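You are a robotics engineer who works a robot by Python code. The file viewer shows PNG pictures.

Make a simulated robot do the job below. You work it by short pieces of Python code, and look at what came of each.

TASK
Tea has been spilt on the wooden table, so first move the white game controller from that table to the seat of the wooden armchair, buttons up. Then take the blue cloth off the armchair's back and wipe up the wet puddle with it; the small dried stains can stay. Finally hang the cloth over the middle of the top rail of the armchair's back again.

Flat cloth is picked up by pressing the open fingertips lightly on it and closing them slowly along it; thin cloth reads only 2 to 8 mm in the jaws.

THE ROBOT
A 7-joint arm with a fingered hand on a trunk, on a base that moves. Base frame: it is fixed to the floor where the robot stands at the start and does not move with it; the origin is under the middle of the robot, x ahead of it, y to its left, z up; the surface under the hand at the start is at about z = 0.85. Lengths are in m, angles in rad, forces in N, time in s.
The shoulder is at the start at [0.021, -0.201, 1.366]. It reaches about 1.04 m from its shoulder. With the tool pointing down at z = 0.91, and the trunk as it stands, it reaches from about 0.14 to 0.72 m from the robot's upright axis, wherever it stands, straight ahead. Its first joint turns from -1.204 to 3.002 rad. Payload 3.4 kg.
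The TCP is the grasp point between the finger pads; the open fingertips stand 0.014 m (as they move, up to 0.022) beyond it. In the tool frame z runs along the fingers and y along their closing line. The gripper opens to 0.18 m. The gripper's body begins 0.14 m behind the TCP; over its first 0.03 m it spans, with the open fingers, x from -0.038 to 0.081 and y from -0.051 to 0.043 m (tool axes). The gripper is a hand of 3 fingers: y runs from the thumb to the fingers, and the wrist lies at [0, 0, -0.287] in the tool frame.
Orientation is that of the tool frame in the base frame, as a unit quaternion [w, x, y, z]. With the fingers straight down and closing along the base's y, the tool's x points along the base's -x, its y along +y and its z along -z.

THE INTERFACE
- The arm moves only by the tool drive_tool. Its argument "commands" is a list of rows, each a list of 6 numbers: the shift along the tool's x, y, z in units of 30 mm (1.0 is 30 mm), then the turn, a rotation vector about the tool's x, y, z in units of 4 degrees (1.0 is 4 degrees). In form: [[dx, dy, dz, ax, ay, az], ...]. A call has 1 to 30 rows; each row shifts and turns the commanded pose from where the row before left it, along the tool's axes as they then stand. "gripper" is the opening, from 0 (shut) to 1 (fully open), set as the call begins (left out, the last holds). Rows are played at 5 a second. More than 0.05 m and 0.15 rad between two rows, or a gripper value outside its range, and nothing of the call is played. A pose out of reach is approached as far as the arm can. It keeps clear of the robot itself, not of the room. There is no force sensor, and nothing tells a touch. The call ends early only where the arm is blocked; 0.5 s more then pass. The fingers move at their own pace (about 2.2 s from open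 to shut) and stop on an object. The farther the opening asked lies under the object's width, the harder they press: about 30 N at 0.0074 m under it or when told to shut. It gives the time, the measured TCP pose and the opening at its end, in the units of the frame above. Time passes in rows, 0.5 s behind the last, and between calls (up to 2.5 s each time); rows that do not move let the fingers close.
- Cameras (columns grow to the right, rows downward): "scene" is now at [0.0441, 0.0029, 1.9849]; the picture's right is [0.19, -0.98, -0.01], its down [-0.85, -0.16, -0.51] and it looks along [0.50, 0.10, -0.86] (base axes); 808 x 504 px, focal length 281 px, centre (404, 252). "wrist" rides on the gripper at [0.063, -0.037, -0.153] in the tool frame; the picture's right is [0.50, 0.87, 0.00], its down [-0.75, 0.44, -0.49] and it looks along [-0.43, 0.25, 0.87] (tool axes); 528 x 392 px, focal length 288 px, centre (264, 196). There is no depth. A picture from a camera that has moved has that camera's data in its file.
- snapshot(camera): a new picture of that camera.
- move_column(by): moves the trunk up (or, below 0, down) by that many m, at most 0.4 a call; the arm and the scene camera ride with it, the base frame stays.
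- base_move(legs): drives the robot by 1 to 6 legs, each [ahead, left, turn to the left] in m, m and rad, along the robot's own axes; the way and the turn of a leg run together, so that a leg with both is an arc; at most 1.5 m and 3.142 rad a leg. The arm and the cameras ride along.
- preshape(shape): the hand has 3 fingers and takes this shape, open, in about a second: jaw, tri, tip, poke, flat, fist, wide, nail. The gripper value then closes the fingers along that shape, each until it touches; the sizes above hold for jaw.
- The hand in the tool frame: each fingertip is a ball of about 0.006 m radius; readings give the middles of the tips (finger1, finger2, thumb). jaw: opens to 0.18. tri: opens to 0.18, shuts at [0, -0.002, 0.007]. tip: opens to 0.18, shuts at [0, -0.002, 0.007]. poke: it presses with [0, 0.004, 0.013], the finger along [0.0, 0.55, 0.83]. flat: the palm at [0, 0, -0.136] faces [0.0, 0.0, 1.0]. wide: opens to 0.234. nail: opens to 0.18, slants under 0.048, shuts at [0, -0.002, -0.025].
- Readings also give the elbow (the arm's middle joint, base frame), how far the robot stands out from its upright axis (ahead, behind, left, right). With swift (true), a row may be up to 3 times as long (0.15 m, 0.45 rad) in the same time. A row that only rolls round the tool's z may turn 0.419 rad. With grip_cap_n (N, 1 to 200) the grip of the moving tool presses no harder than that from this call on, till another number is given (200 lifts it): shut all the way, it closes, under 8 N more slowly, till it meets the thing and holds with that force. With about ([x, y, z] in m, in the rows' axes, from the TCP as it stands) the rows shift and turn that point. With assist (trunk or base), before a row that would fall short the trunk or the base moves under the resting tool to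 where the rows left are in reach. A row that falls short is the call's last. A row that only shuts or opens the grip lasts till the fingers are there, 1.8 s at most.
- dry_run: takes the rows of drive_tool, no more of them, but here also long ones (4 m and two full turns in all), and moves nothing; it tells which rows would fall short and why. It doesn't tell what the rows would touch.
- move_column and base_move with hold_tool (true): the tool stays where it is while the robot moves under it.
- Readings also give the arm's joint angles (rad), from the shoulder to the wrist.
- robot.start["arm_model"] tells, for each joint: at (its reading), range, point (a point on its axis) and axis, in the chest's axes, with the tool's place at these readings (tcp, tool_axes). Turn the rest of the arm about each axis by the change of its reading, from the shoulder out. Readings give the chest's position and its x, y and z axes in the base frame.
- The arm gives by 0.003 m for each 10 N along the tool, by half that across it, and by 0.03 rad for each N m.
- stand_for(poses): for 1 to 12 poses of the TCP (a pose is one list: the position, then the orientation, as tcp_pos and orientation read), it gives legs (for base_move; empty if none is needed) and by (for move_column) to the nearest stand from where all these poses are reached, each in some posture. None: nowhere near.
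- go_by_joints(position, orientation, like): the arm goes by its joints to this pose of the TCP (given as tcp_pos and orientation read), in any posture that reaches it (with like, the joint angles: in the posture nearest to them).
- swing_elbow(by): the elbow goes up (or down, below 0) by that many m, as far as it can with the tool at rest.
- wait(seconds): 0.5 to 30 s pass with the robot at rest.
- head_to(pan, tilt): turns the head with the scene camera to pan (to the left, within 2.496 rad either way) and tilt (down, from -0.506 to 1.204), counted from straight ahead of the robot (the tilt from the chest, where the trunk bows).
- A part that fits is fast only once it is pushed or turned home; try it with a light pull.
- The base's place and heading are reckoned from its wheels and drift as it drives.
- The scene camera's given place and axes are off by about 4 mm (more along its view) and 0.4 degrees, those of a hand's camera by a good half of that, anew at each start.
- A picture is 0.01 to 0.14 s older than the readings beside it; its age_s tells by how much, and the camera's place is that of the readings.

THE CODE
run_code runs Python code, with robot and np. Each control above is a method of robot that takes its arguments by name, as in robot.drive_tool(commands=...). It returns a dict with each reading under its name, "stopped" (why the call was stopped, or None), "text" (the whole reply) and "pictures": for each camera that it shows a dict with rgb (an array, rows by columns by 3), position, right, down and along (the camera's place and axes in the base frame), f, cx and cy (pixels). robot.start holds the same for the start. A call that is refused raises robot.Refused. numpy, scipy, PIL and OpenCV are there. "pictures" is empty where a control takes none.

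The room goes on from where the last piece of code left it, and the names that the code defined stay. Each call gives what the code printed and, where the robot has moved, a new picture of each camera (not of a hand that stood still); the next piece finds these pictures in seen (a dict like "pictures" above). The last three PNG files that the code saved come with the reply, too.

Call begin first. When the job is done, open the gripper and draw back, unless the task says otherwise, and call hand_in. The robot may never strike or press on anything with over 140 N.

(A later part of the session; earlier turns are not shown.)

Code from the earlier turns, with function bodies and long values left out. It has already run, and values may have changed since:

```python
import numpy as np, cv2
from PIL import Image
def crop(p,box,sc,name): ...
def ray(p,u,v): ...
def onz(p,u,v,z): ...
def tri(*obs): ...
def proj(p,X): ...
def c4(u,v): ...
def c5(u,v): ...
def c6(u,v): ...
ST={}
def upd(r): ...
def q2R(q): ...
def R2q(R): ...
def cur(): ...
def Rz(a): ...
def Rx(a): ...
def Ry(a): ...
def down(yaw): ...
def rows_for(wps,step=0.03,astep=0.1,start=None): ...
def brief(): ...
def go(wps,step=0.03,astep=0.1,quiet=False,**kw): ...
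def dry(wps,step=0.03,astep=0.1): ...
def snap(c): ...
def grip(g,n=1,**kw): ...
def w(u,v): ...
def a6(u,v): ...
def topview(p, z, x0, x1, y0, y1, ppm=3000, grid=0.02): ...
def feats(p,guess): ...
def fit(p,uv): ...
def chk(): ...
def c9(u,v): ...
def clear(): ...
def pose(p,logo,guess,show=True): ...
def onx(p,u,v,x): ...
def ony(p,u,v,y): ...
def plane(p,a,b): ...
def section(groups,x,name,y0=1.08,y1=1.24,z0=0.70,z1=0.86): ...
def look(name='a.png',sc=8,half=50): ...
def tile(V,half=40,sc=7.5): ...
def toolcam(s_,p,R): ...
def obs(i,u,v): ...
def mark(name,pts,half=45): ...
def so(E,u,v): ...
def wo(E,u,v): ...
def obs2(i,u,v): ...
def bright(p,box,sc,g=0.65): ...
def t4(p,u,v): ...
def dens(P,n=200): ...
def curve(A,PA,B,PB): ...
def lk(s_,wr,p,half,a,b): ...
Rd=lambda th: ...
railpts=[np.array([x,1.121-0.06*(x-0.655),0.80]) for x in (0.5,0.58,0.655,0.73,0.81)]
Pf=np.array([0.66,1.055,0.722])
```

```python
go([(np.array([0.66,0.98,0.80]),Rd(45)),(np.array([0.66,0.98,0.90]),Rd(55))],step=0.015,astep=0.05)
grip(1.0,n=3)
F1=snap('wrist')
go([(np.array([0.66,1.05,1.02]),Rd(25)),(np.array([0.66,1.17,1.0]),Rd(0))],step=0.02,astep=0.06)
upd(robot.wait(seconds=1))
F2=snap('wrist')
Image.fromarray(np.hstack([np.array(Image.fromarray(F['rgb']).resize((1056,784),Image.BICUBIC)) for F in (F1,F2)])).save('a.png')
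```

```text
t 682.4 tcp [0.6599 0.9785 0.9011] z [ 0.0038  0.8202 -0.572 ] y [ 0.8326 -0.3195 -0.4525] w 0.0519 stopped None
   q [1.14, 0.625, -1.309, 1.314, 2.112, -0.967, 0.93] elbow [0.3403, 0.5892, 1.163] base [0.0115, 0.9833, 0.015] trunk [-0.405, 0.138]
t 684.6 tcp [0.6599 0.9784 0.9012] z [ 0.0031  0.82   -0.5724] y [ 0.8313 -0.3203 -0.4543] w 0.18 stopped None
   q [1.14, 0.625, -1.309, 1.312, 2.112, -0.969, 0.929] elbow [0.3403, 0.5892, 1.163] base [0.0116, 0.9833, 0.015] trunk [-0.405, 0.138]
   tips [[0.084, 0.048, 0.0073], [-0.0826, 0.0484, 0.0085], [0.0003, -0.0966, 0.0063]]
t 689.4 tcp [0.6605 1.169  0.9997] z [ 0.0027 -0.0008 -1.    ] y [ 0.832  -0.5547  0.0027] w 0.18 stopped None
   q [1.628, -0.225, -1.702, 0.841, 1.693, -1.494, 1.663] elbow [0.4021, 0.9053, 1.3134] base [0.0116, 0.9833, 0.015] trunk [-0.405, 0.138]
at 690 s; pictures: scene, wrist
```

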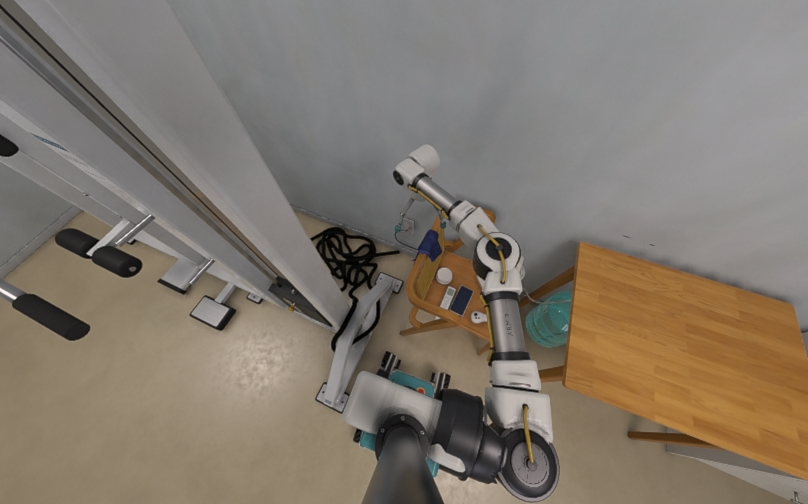

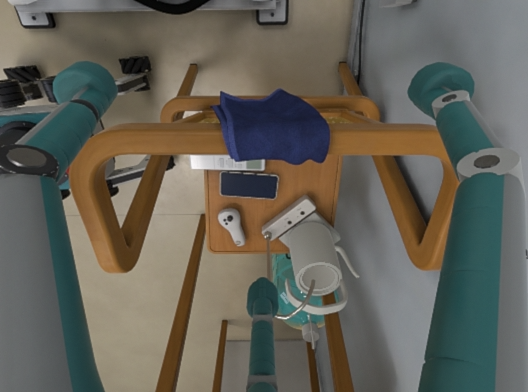

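```python
Image.fromarray(np.hstack([np.array(Image.fromarray(F['rgb']).resize((1056,784),Image.BICUBIC)) for F in (F1,F2)])).save('c.png')
def ony(p,u,v,y):
    o,d=ray(p,u,v);return o+d*(y-o[1])/d[1]
print('rail ends',onz(F2,70,178,0.79),onz(F2,112,272,0.77),onz(F2,428,270,0.77))
print('cloth edges on rail',onz(F2,228,150,0.805),onz(F2,330,140,0.805))
for y in (1.145,1.16): print('rear corners',ony(F2,221,93,y),ony(F2,281,90,y))
Image.fromarray(topview(F2,0.80,0.35,1.0,0.85,1.30,ppm=1500,grid=0.05)).save('d.png')
```

```text
rail ends [0.3829 1.0841 0.79  ] [0.3681 0.8872 0.77  ] [0.9342 0.8551 0.77  ]
cloth edges on rail [0.6113 1.1161 0.805 ] [0.7403 1.1209 0.805 ]
rear corners [0.5736 1.145  0.5563] [0.6919 1.145  0.5691]
rear corners [0.5878 1.16   0.6482] [0.6879 1.16   0.659 ]
at 690 s; pictures: d.png
```

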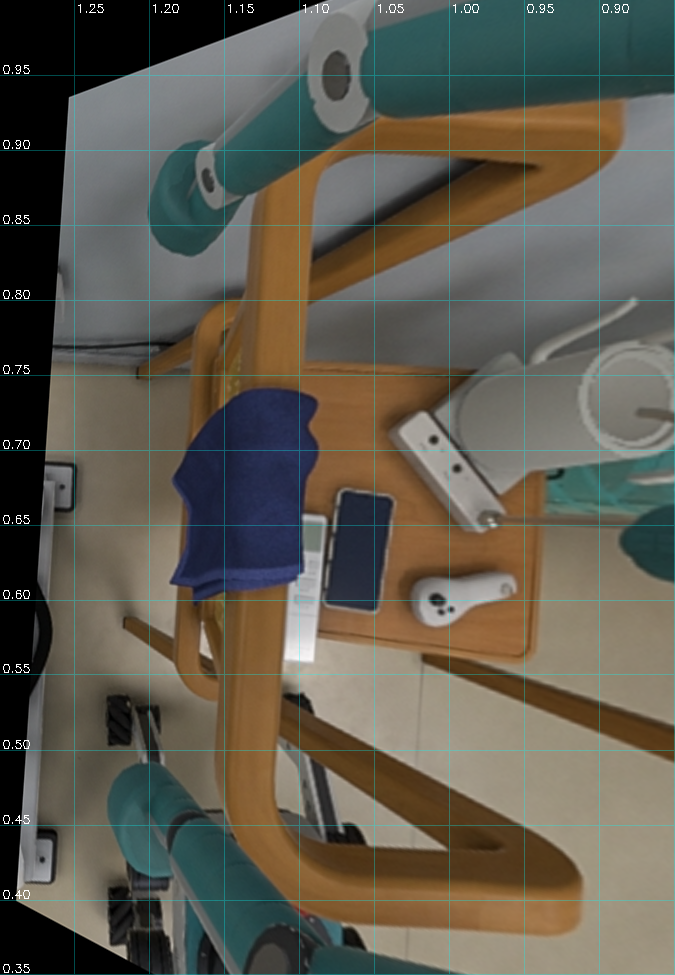

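```python
go([(np.array([0.56,1.23,0.98]),Rd(0))],step=0.02,astep=0.06)
upd(robot.wait(seconds=1))
F3=snap('wrist')
Image.fromarray(F1['rgb']).resize((1056,784),Image.BICUBIC).save('f1.png')
Image.fromarray(F2['rgb']).crop((160,40,400,220)).resize((960,720),Image.BICUBIC).save('f2.png')
Image.fromarray(F3['rgb']).crop((220,60,460,240)).resize((960,720),Image.BICUBIC).save('f3.png')
```

```text
t 692.2 tcp [0.5584 1.2297 0.9793] z [ 0.0036 -0.0026 -1.    ] y [ 0.827  -0.5622  0.0045] w 0.18 stopped None
   q [1.614, -0.202, -1.7, 1.21, 1.642, -1.456, 2.019] elbow [0.4045, 0.8963, 1.3076] base [0.0115, 0.9833, 0.015] trunk [-0.399, 0.143]
at 693 s; pictures: scene, wrist, f1.png, f2.png, f3.png
```

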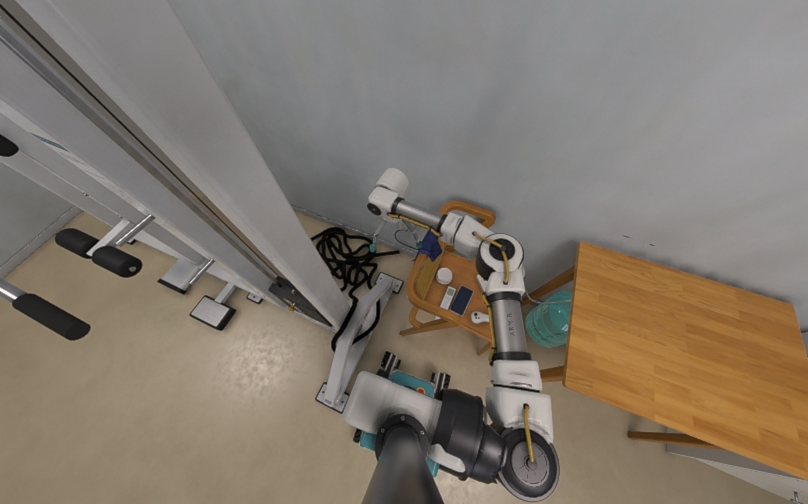

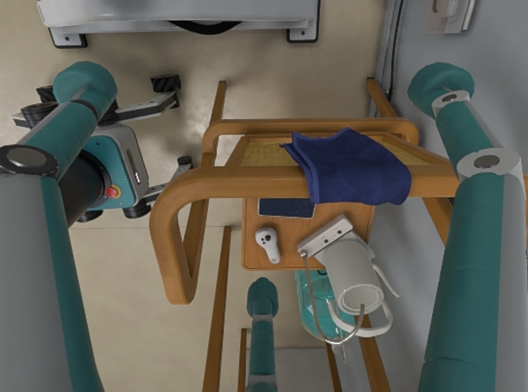

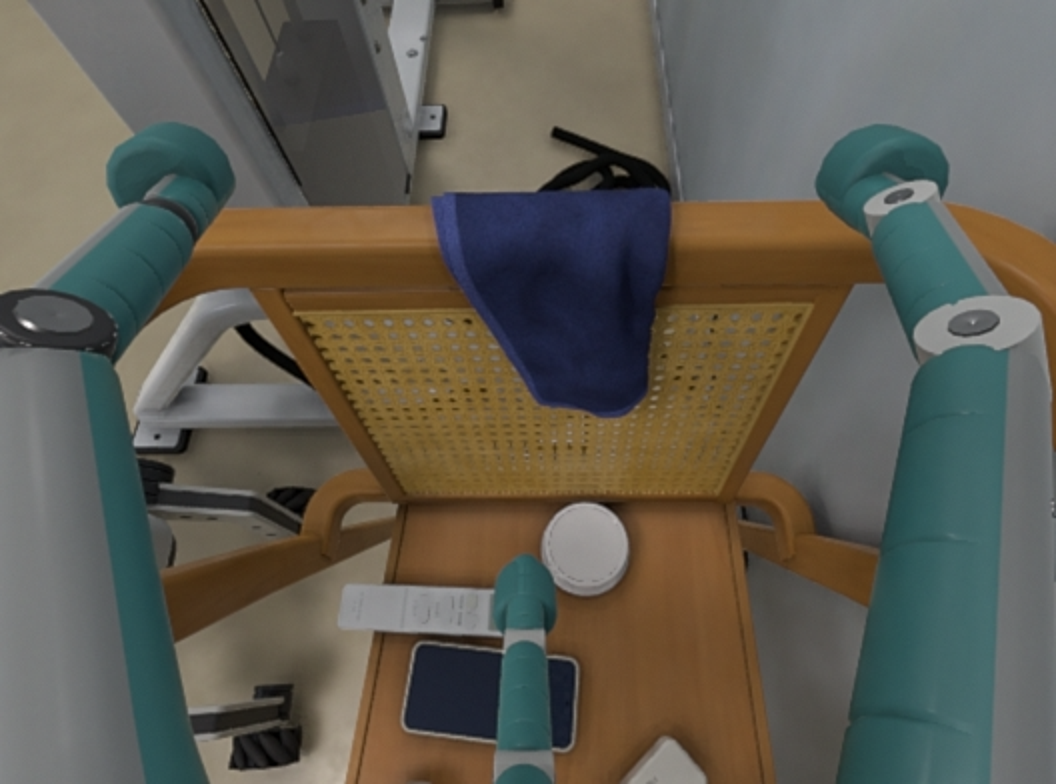

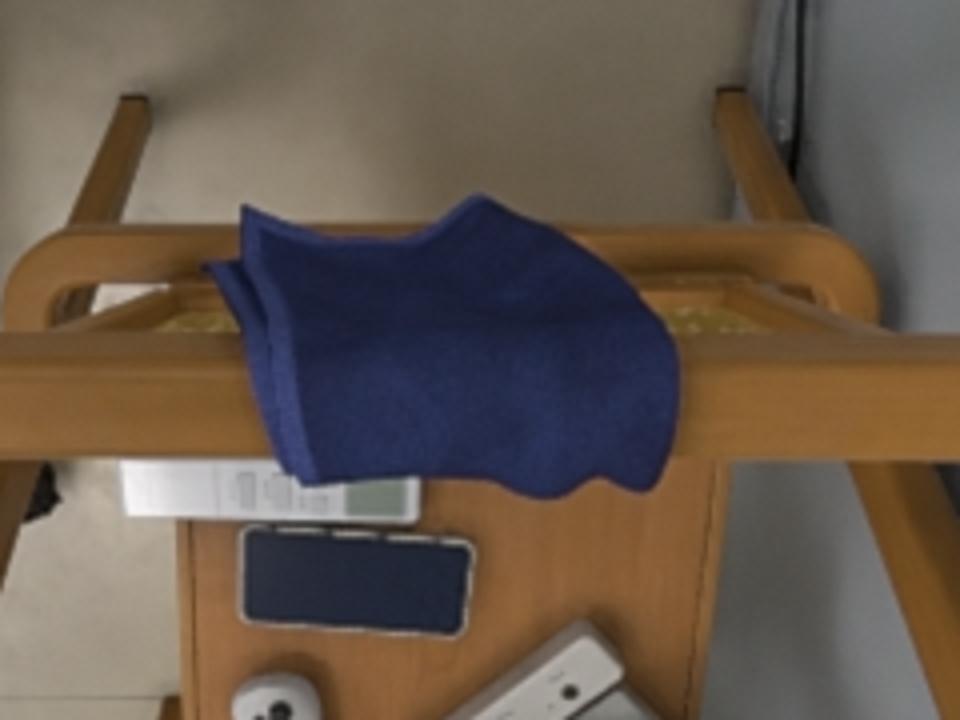

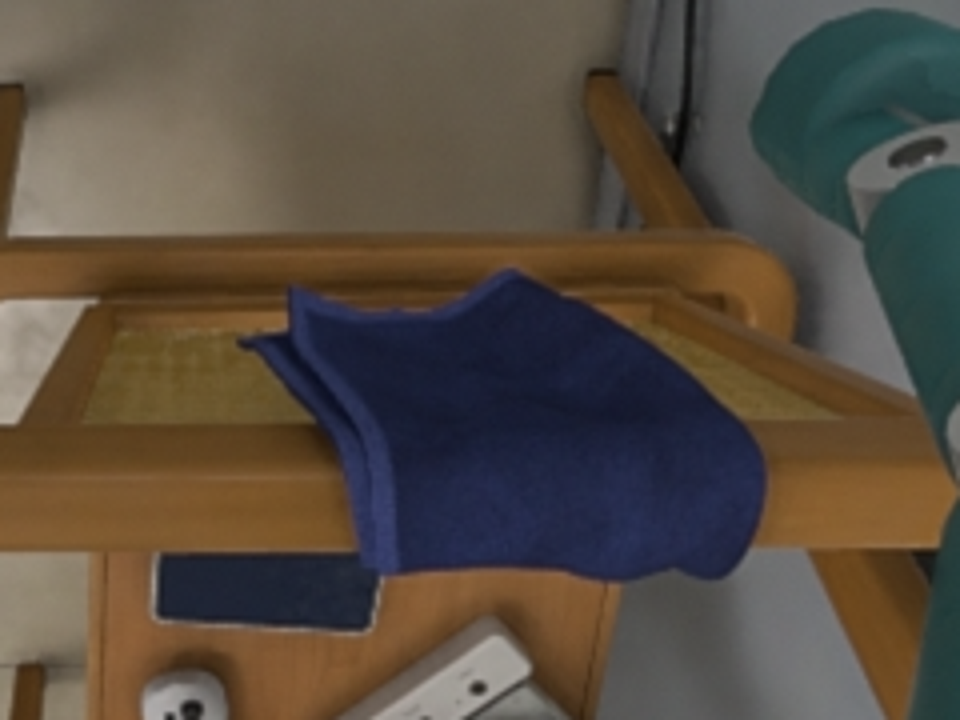

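```python
a=lambda u,v:(F2,160+u/4,40+v/4); b=lambda u,v:(F3,220+u/4,60+v/4)
print('rear',tri(a(244,205),b(291,286)),tri(a(478,193),b(512,269)))
print('front',ony(F1,540/2,403/2,1.085),ony(F1,615/2,416/2,1.085))
go([(np.array([0.58,1.05,1.08]),Rd(0)),(np.array([0.55,0.80,1.10]),Rd(0))],step=0.025)
G0=snap('scene');K0=snap('wrist')
go([(np.array([0.50,0.45,1.10]),Rd(0))],step=0.025)
upd(robot.wait(seconds=15))
K1=snap('wrist');G1=snap('scene')
box=(395,190,535,350)
Image.fromarray(np.hstack([np.array(Image.fromarray(G['rgb']).crop(box).resize((840,960),Image.BICUBIC)) for G in (G0,G1)])).save('g.png')
Image.fromarray(K1['rgb']).resize((1320,980),Image.BICUBIC).save('k1.png')
Image.fromarray(K0['rgb']).resize((1320,980),Image.BICUBIC).save('k0.png')
```

```text
rear (array([0.598 , 1.1726, 0.7139]), array([0.0006, 0.0006])) (array([0.6835, 1.1687, 0.6992]), array([0.0008, 0.0008]))
front [0.6616 1.085  0.6321] [0.724  1.085  0.5971]
t 698.2 tcp [0.5519 0.8014 1.1004] z [-0.0045 -0.0001 -1.    ] y [ 0.8285 -0.5599 -0.0036] w 0.18 stopped None
   q [1.819, 0.833, -1.599, 1.963, 1.77, -1.649, 1.749] elbow [0.3151, 0.5266, 1.3582] base [0.0115, 0.9833, 0.015] trunk [-0.399, 0.143]
t 701.8 tcp [0.4986 0.4491 1.1012] z [-0.0036  0.0026 -1.    ] y [ 0.827  -0.5622 -0.0045] w 0.18 stopped None
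   q [1.834, 1.388, -1.59, 1.77, 1.658, -1.785, 1.002] elbow [0.1408, 0.4082, 1.3162] base [0.0115, 0.9833, 0.015] trunk [-0.399, 0.143]
at 717 s; pictures: scene, wrist, g.png, k1.png, k0.png
```

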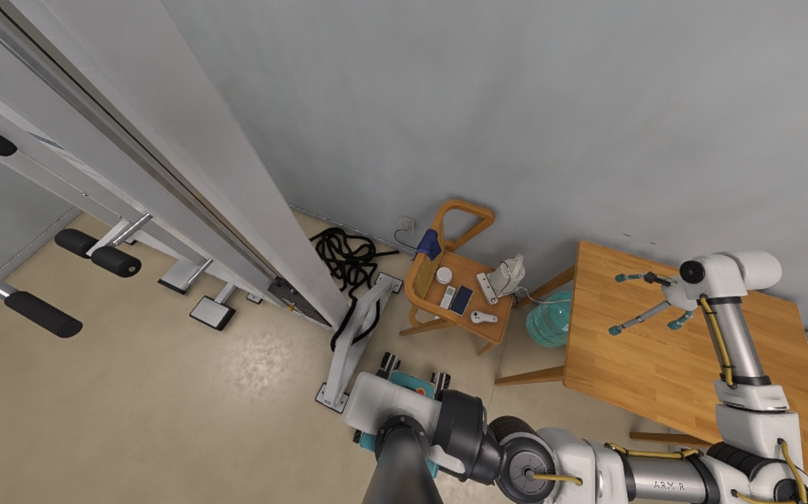

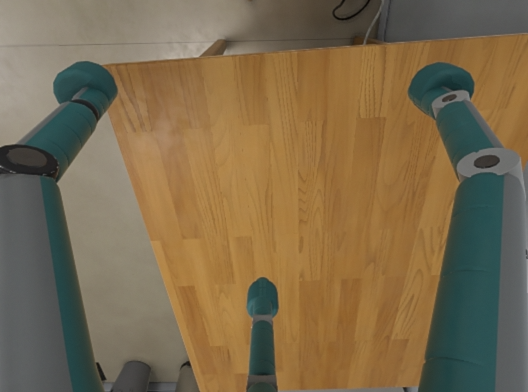

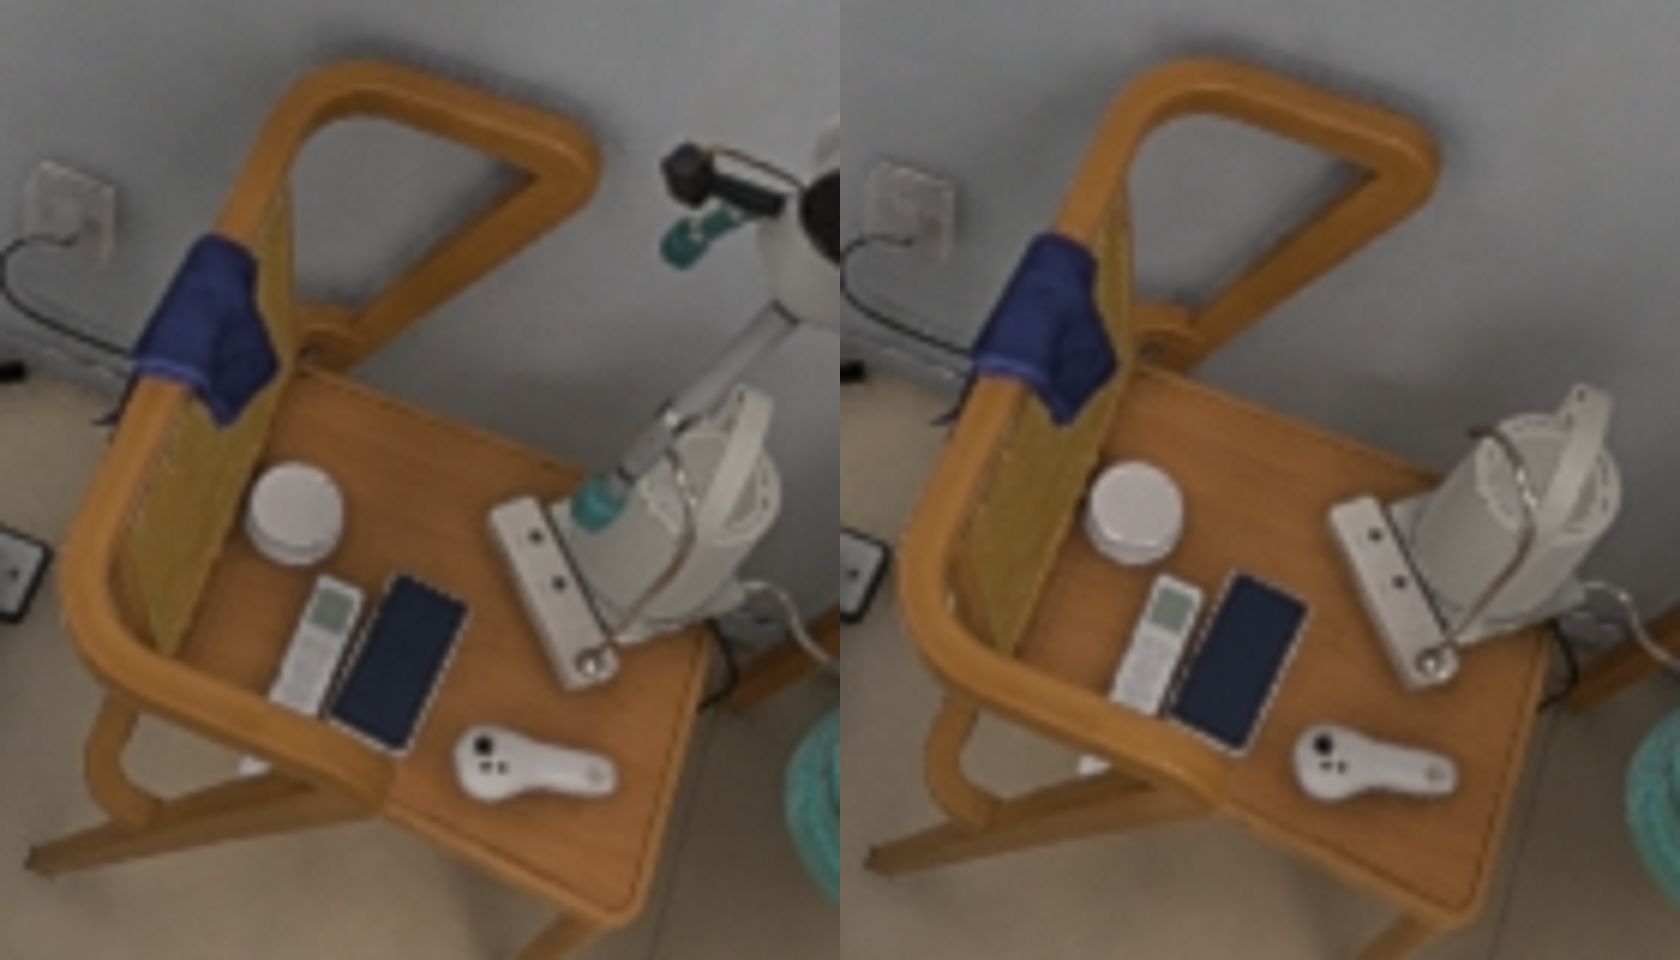

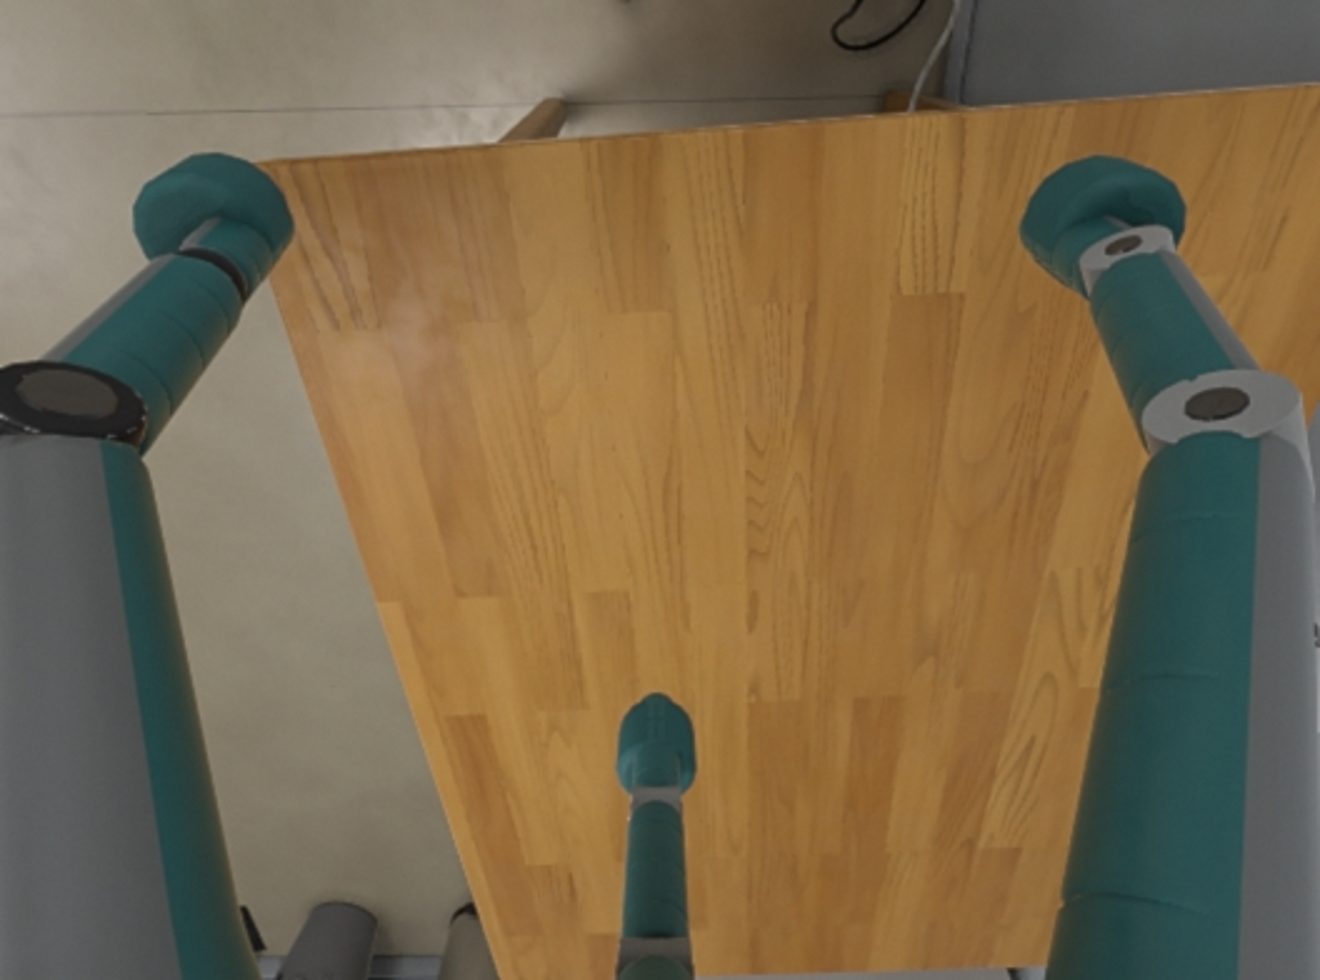

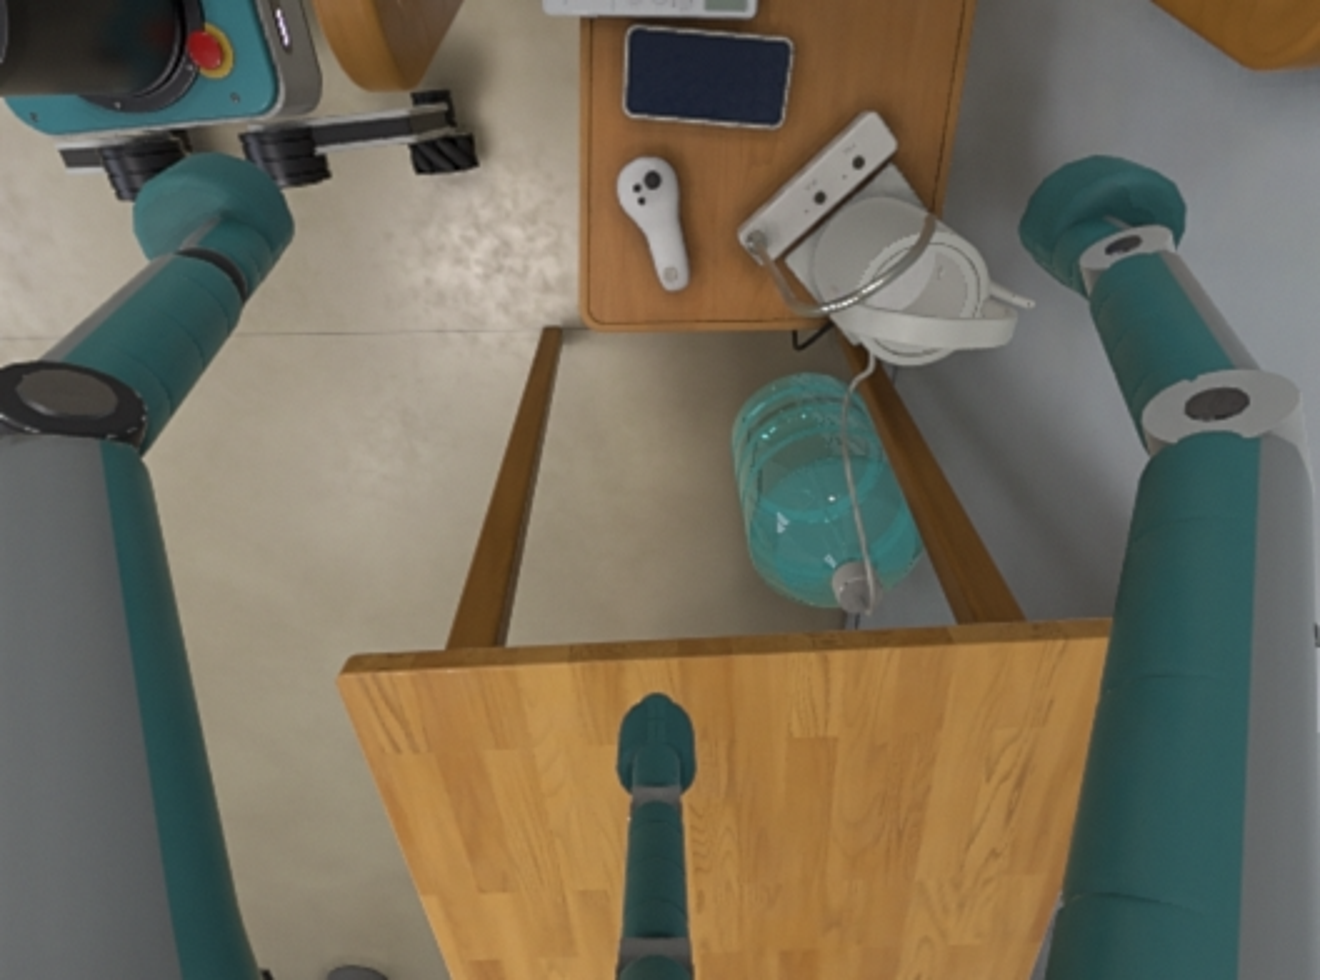

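```python
print(tri((G1,432.2,260.8),(F1,270,201.5)),tri((G1,440.8,250.8),(F1,318,203)))
S0=robot.start['pictures']['scene']
Image.fromarray(np.hstack([topview(P,0.43,0.35,0.95,0.6,1.2,ppm=1400,grid=0.05) for P in (S0,G1)])).save('h.png')
brief()
```

```text
(array([0.6618, 1.0833, 0.6363]), array([0.0003, 0.0003])) (array([0.7286, 1.0639, 0.6515]), array([0.0066, 0.0066]))
t 716.8 tcp [0.4986 0.4492 1.1013] z [-0.0062 -0.001  -1.    ] y [ 0.8275 -0.5614 -0.0046] w 0.18 stopped None
   q [1.834, 1.388, -1.59, 1.772, 1.656, -1.785, 1.004] elbow [0.1408, 0.4082, 1.3162] base [0.0116, 0.9833, 0.015] trunk [-0.399, 0.143]
at 717 s; pictures: h.png
```

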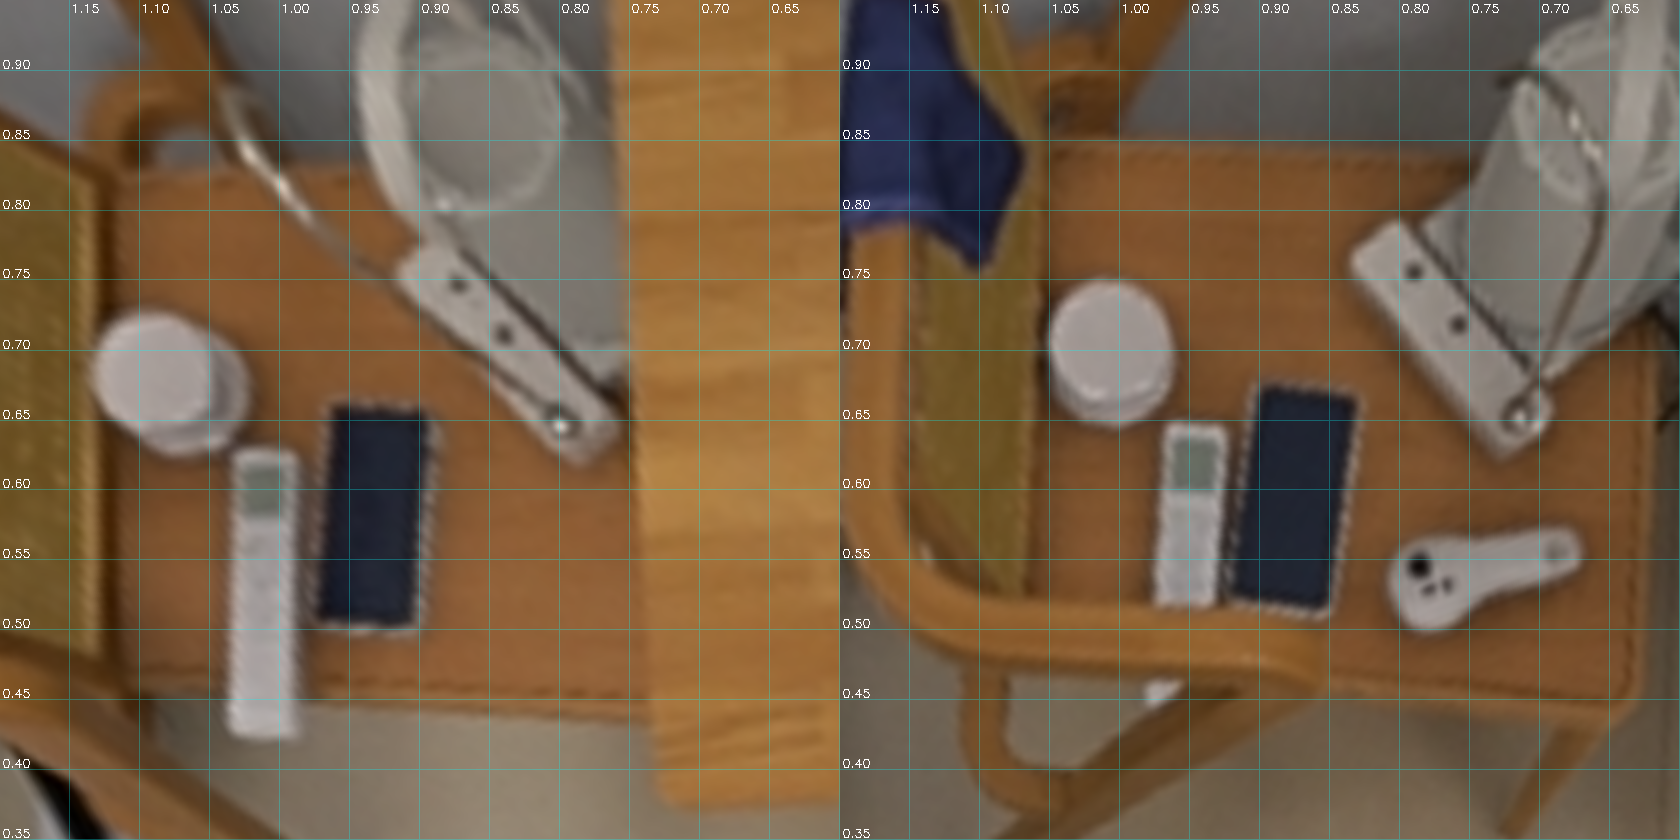

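```python
Image.fromarray(np.hstack([topview(P,0.85,0.2,1.0,0.2,0.8,ppm=1100,grid=0.05) for P in (S0,G1)])).save('h1.png')
Image.fromarray(np.hstack([topview(P,0.0,0.0,1.1,0.4,1.7,ppm=700,grid=0.1) for P in (S0,G1)])).save('h2.png')
```

```text
at 717 s; pictures: h1.png, h2.png
```

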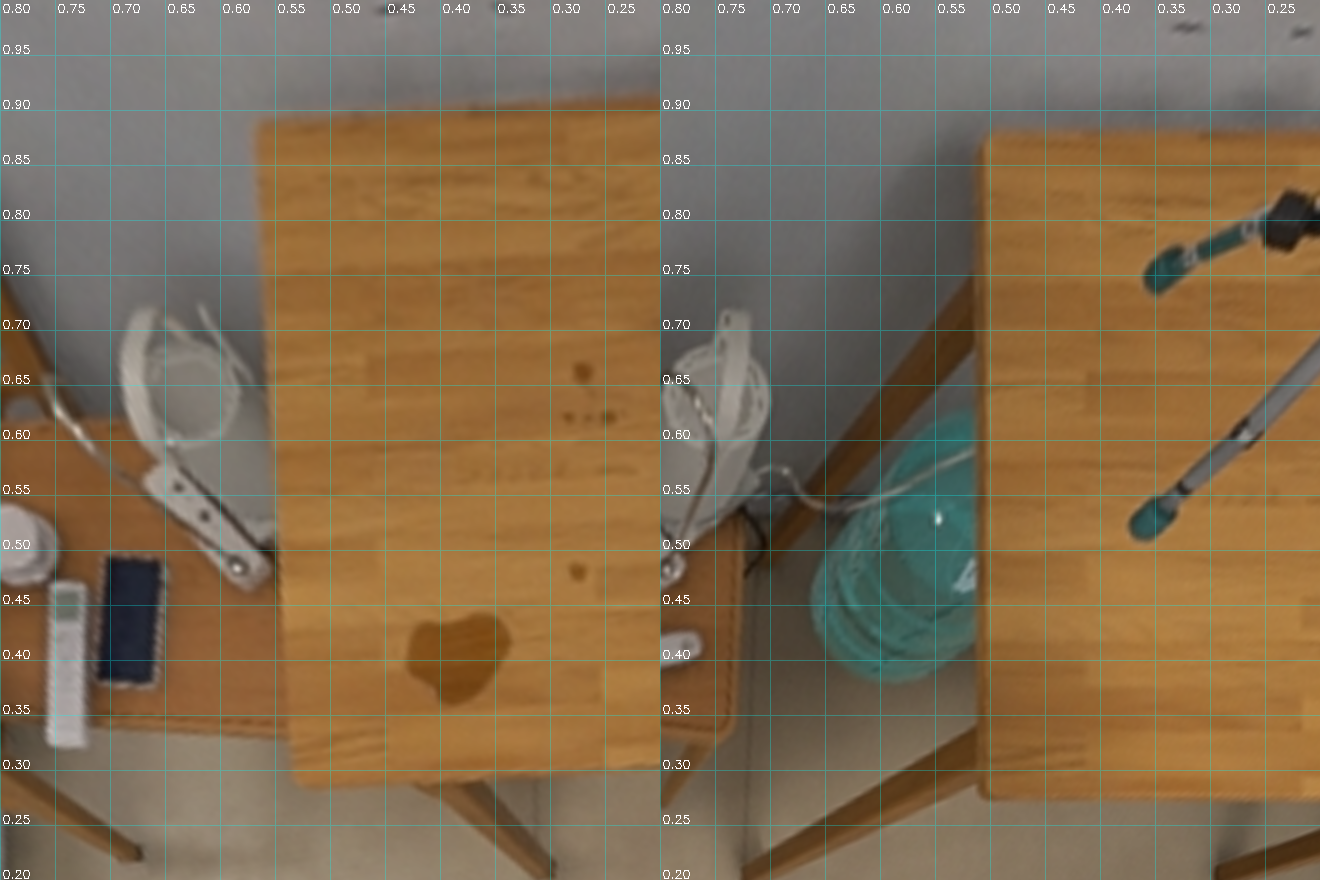

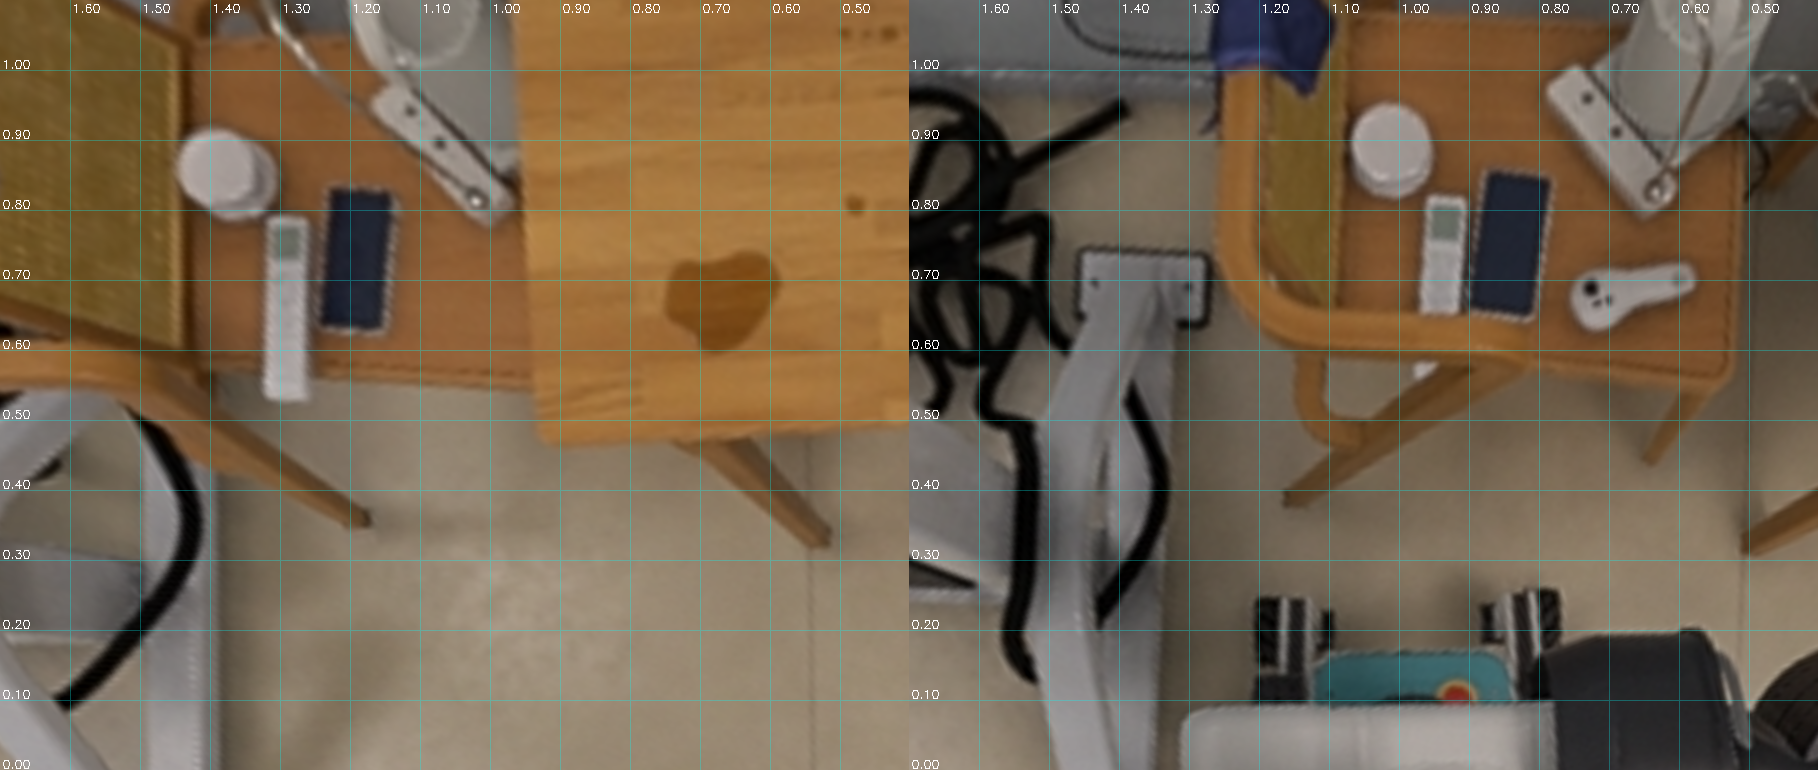

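Request:
hand_in()

```text
Handed in.
```

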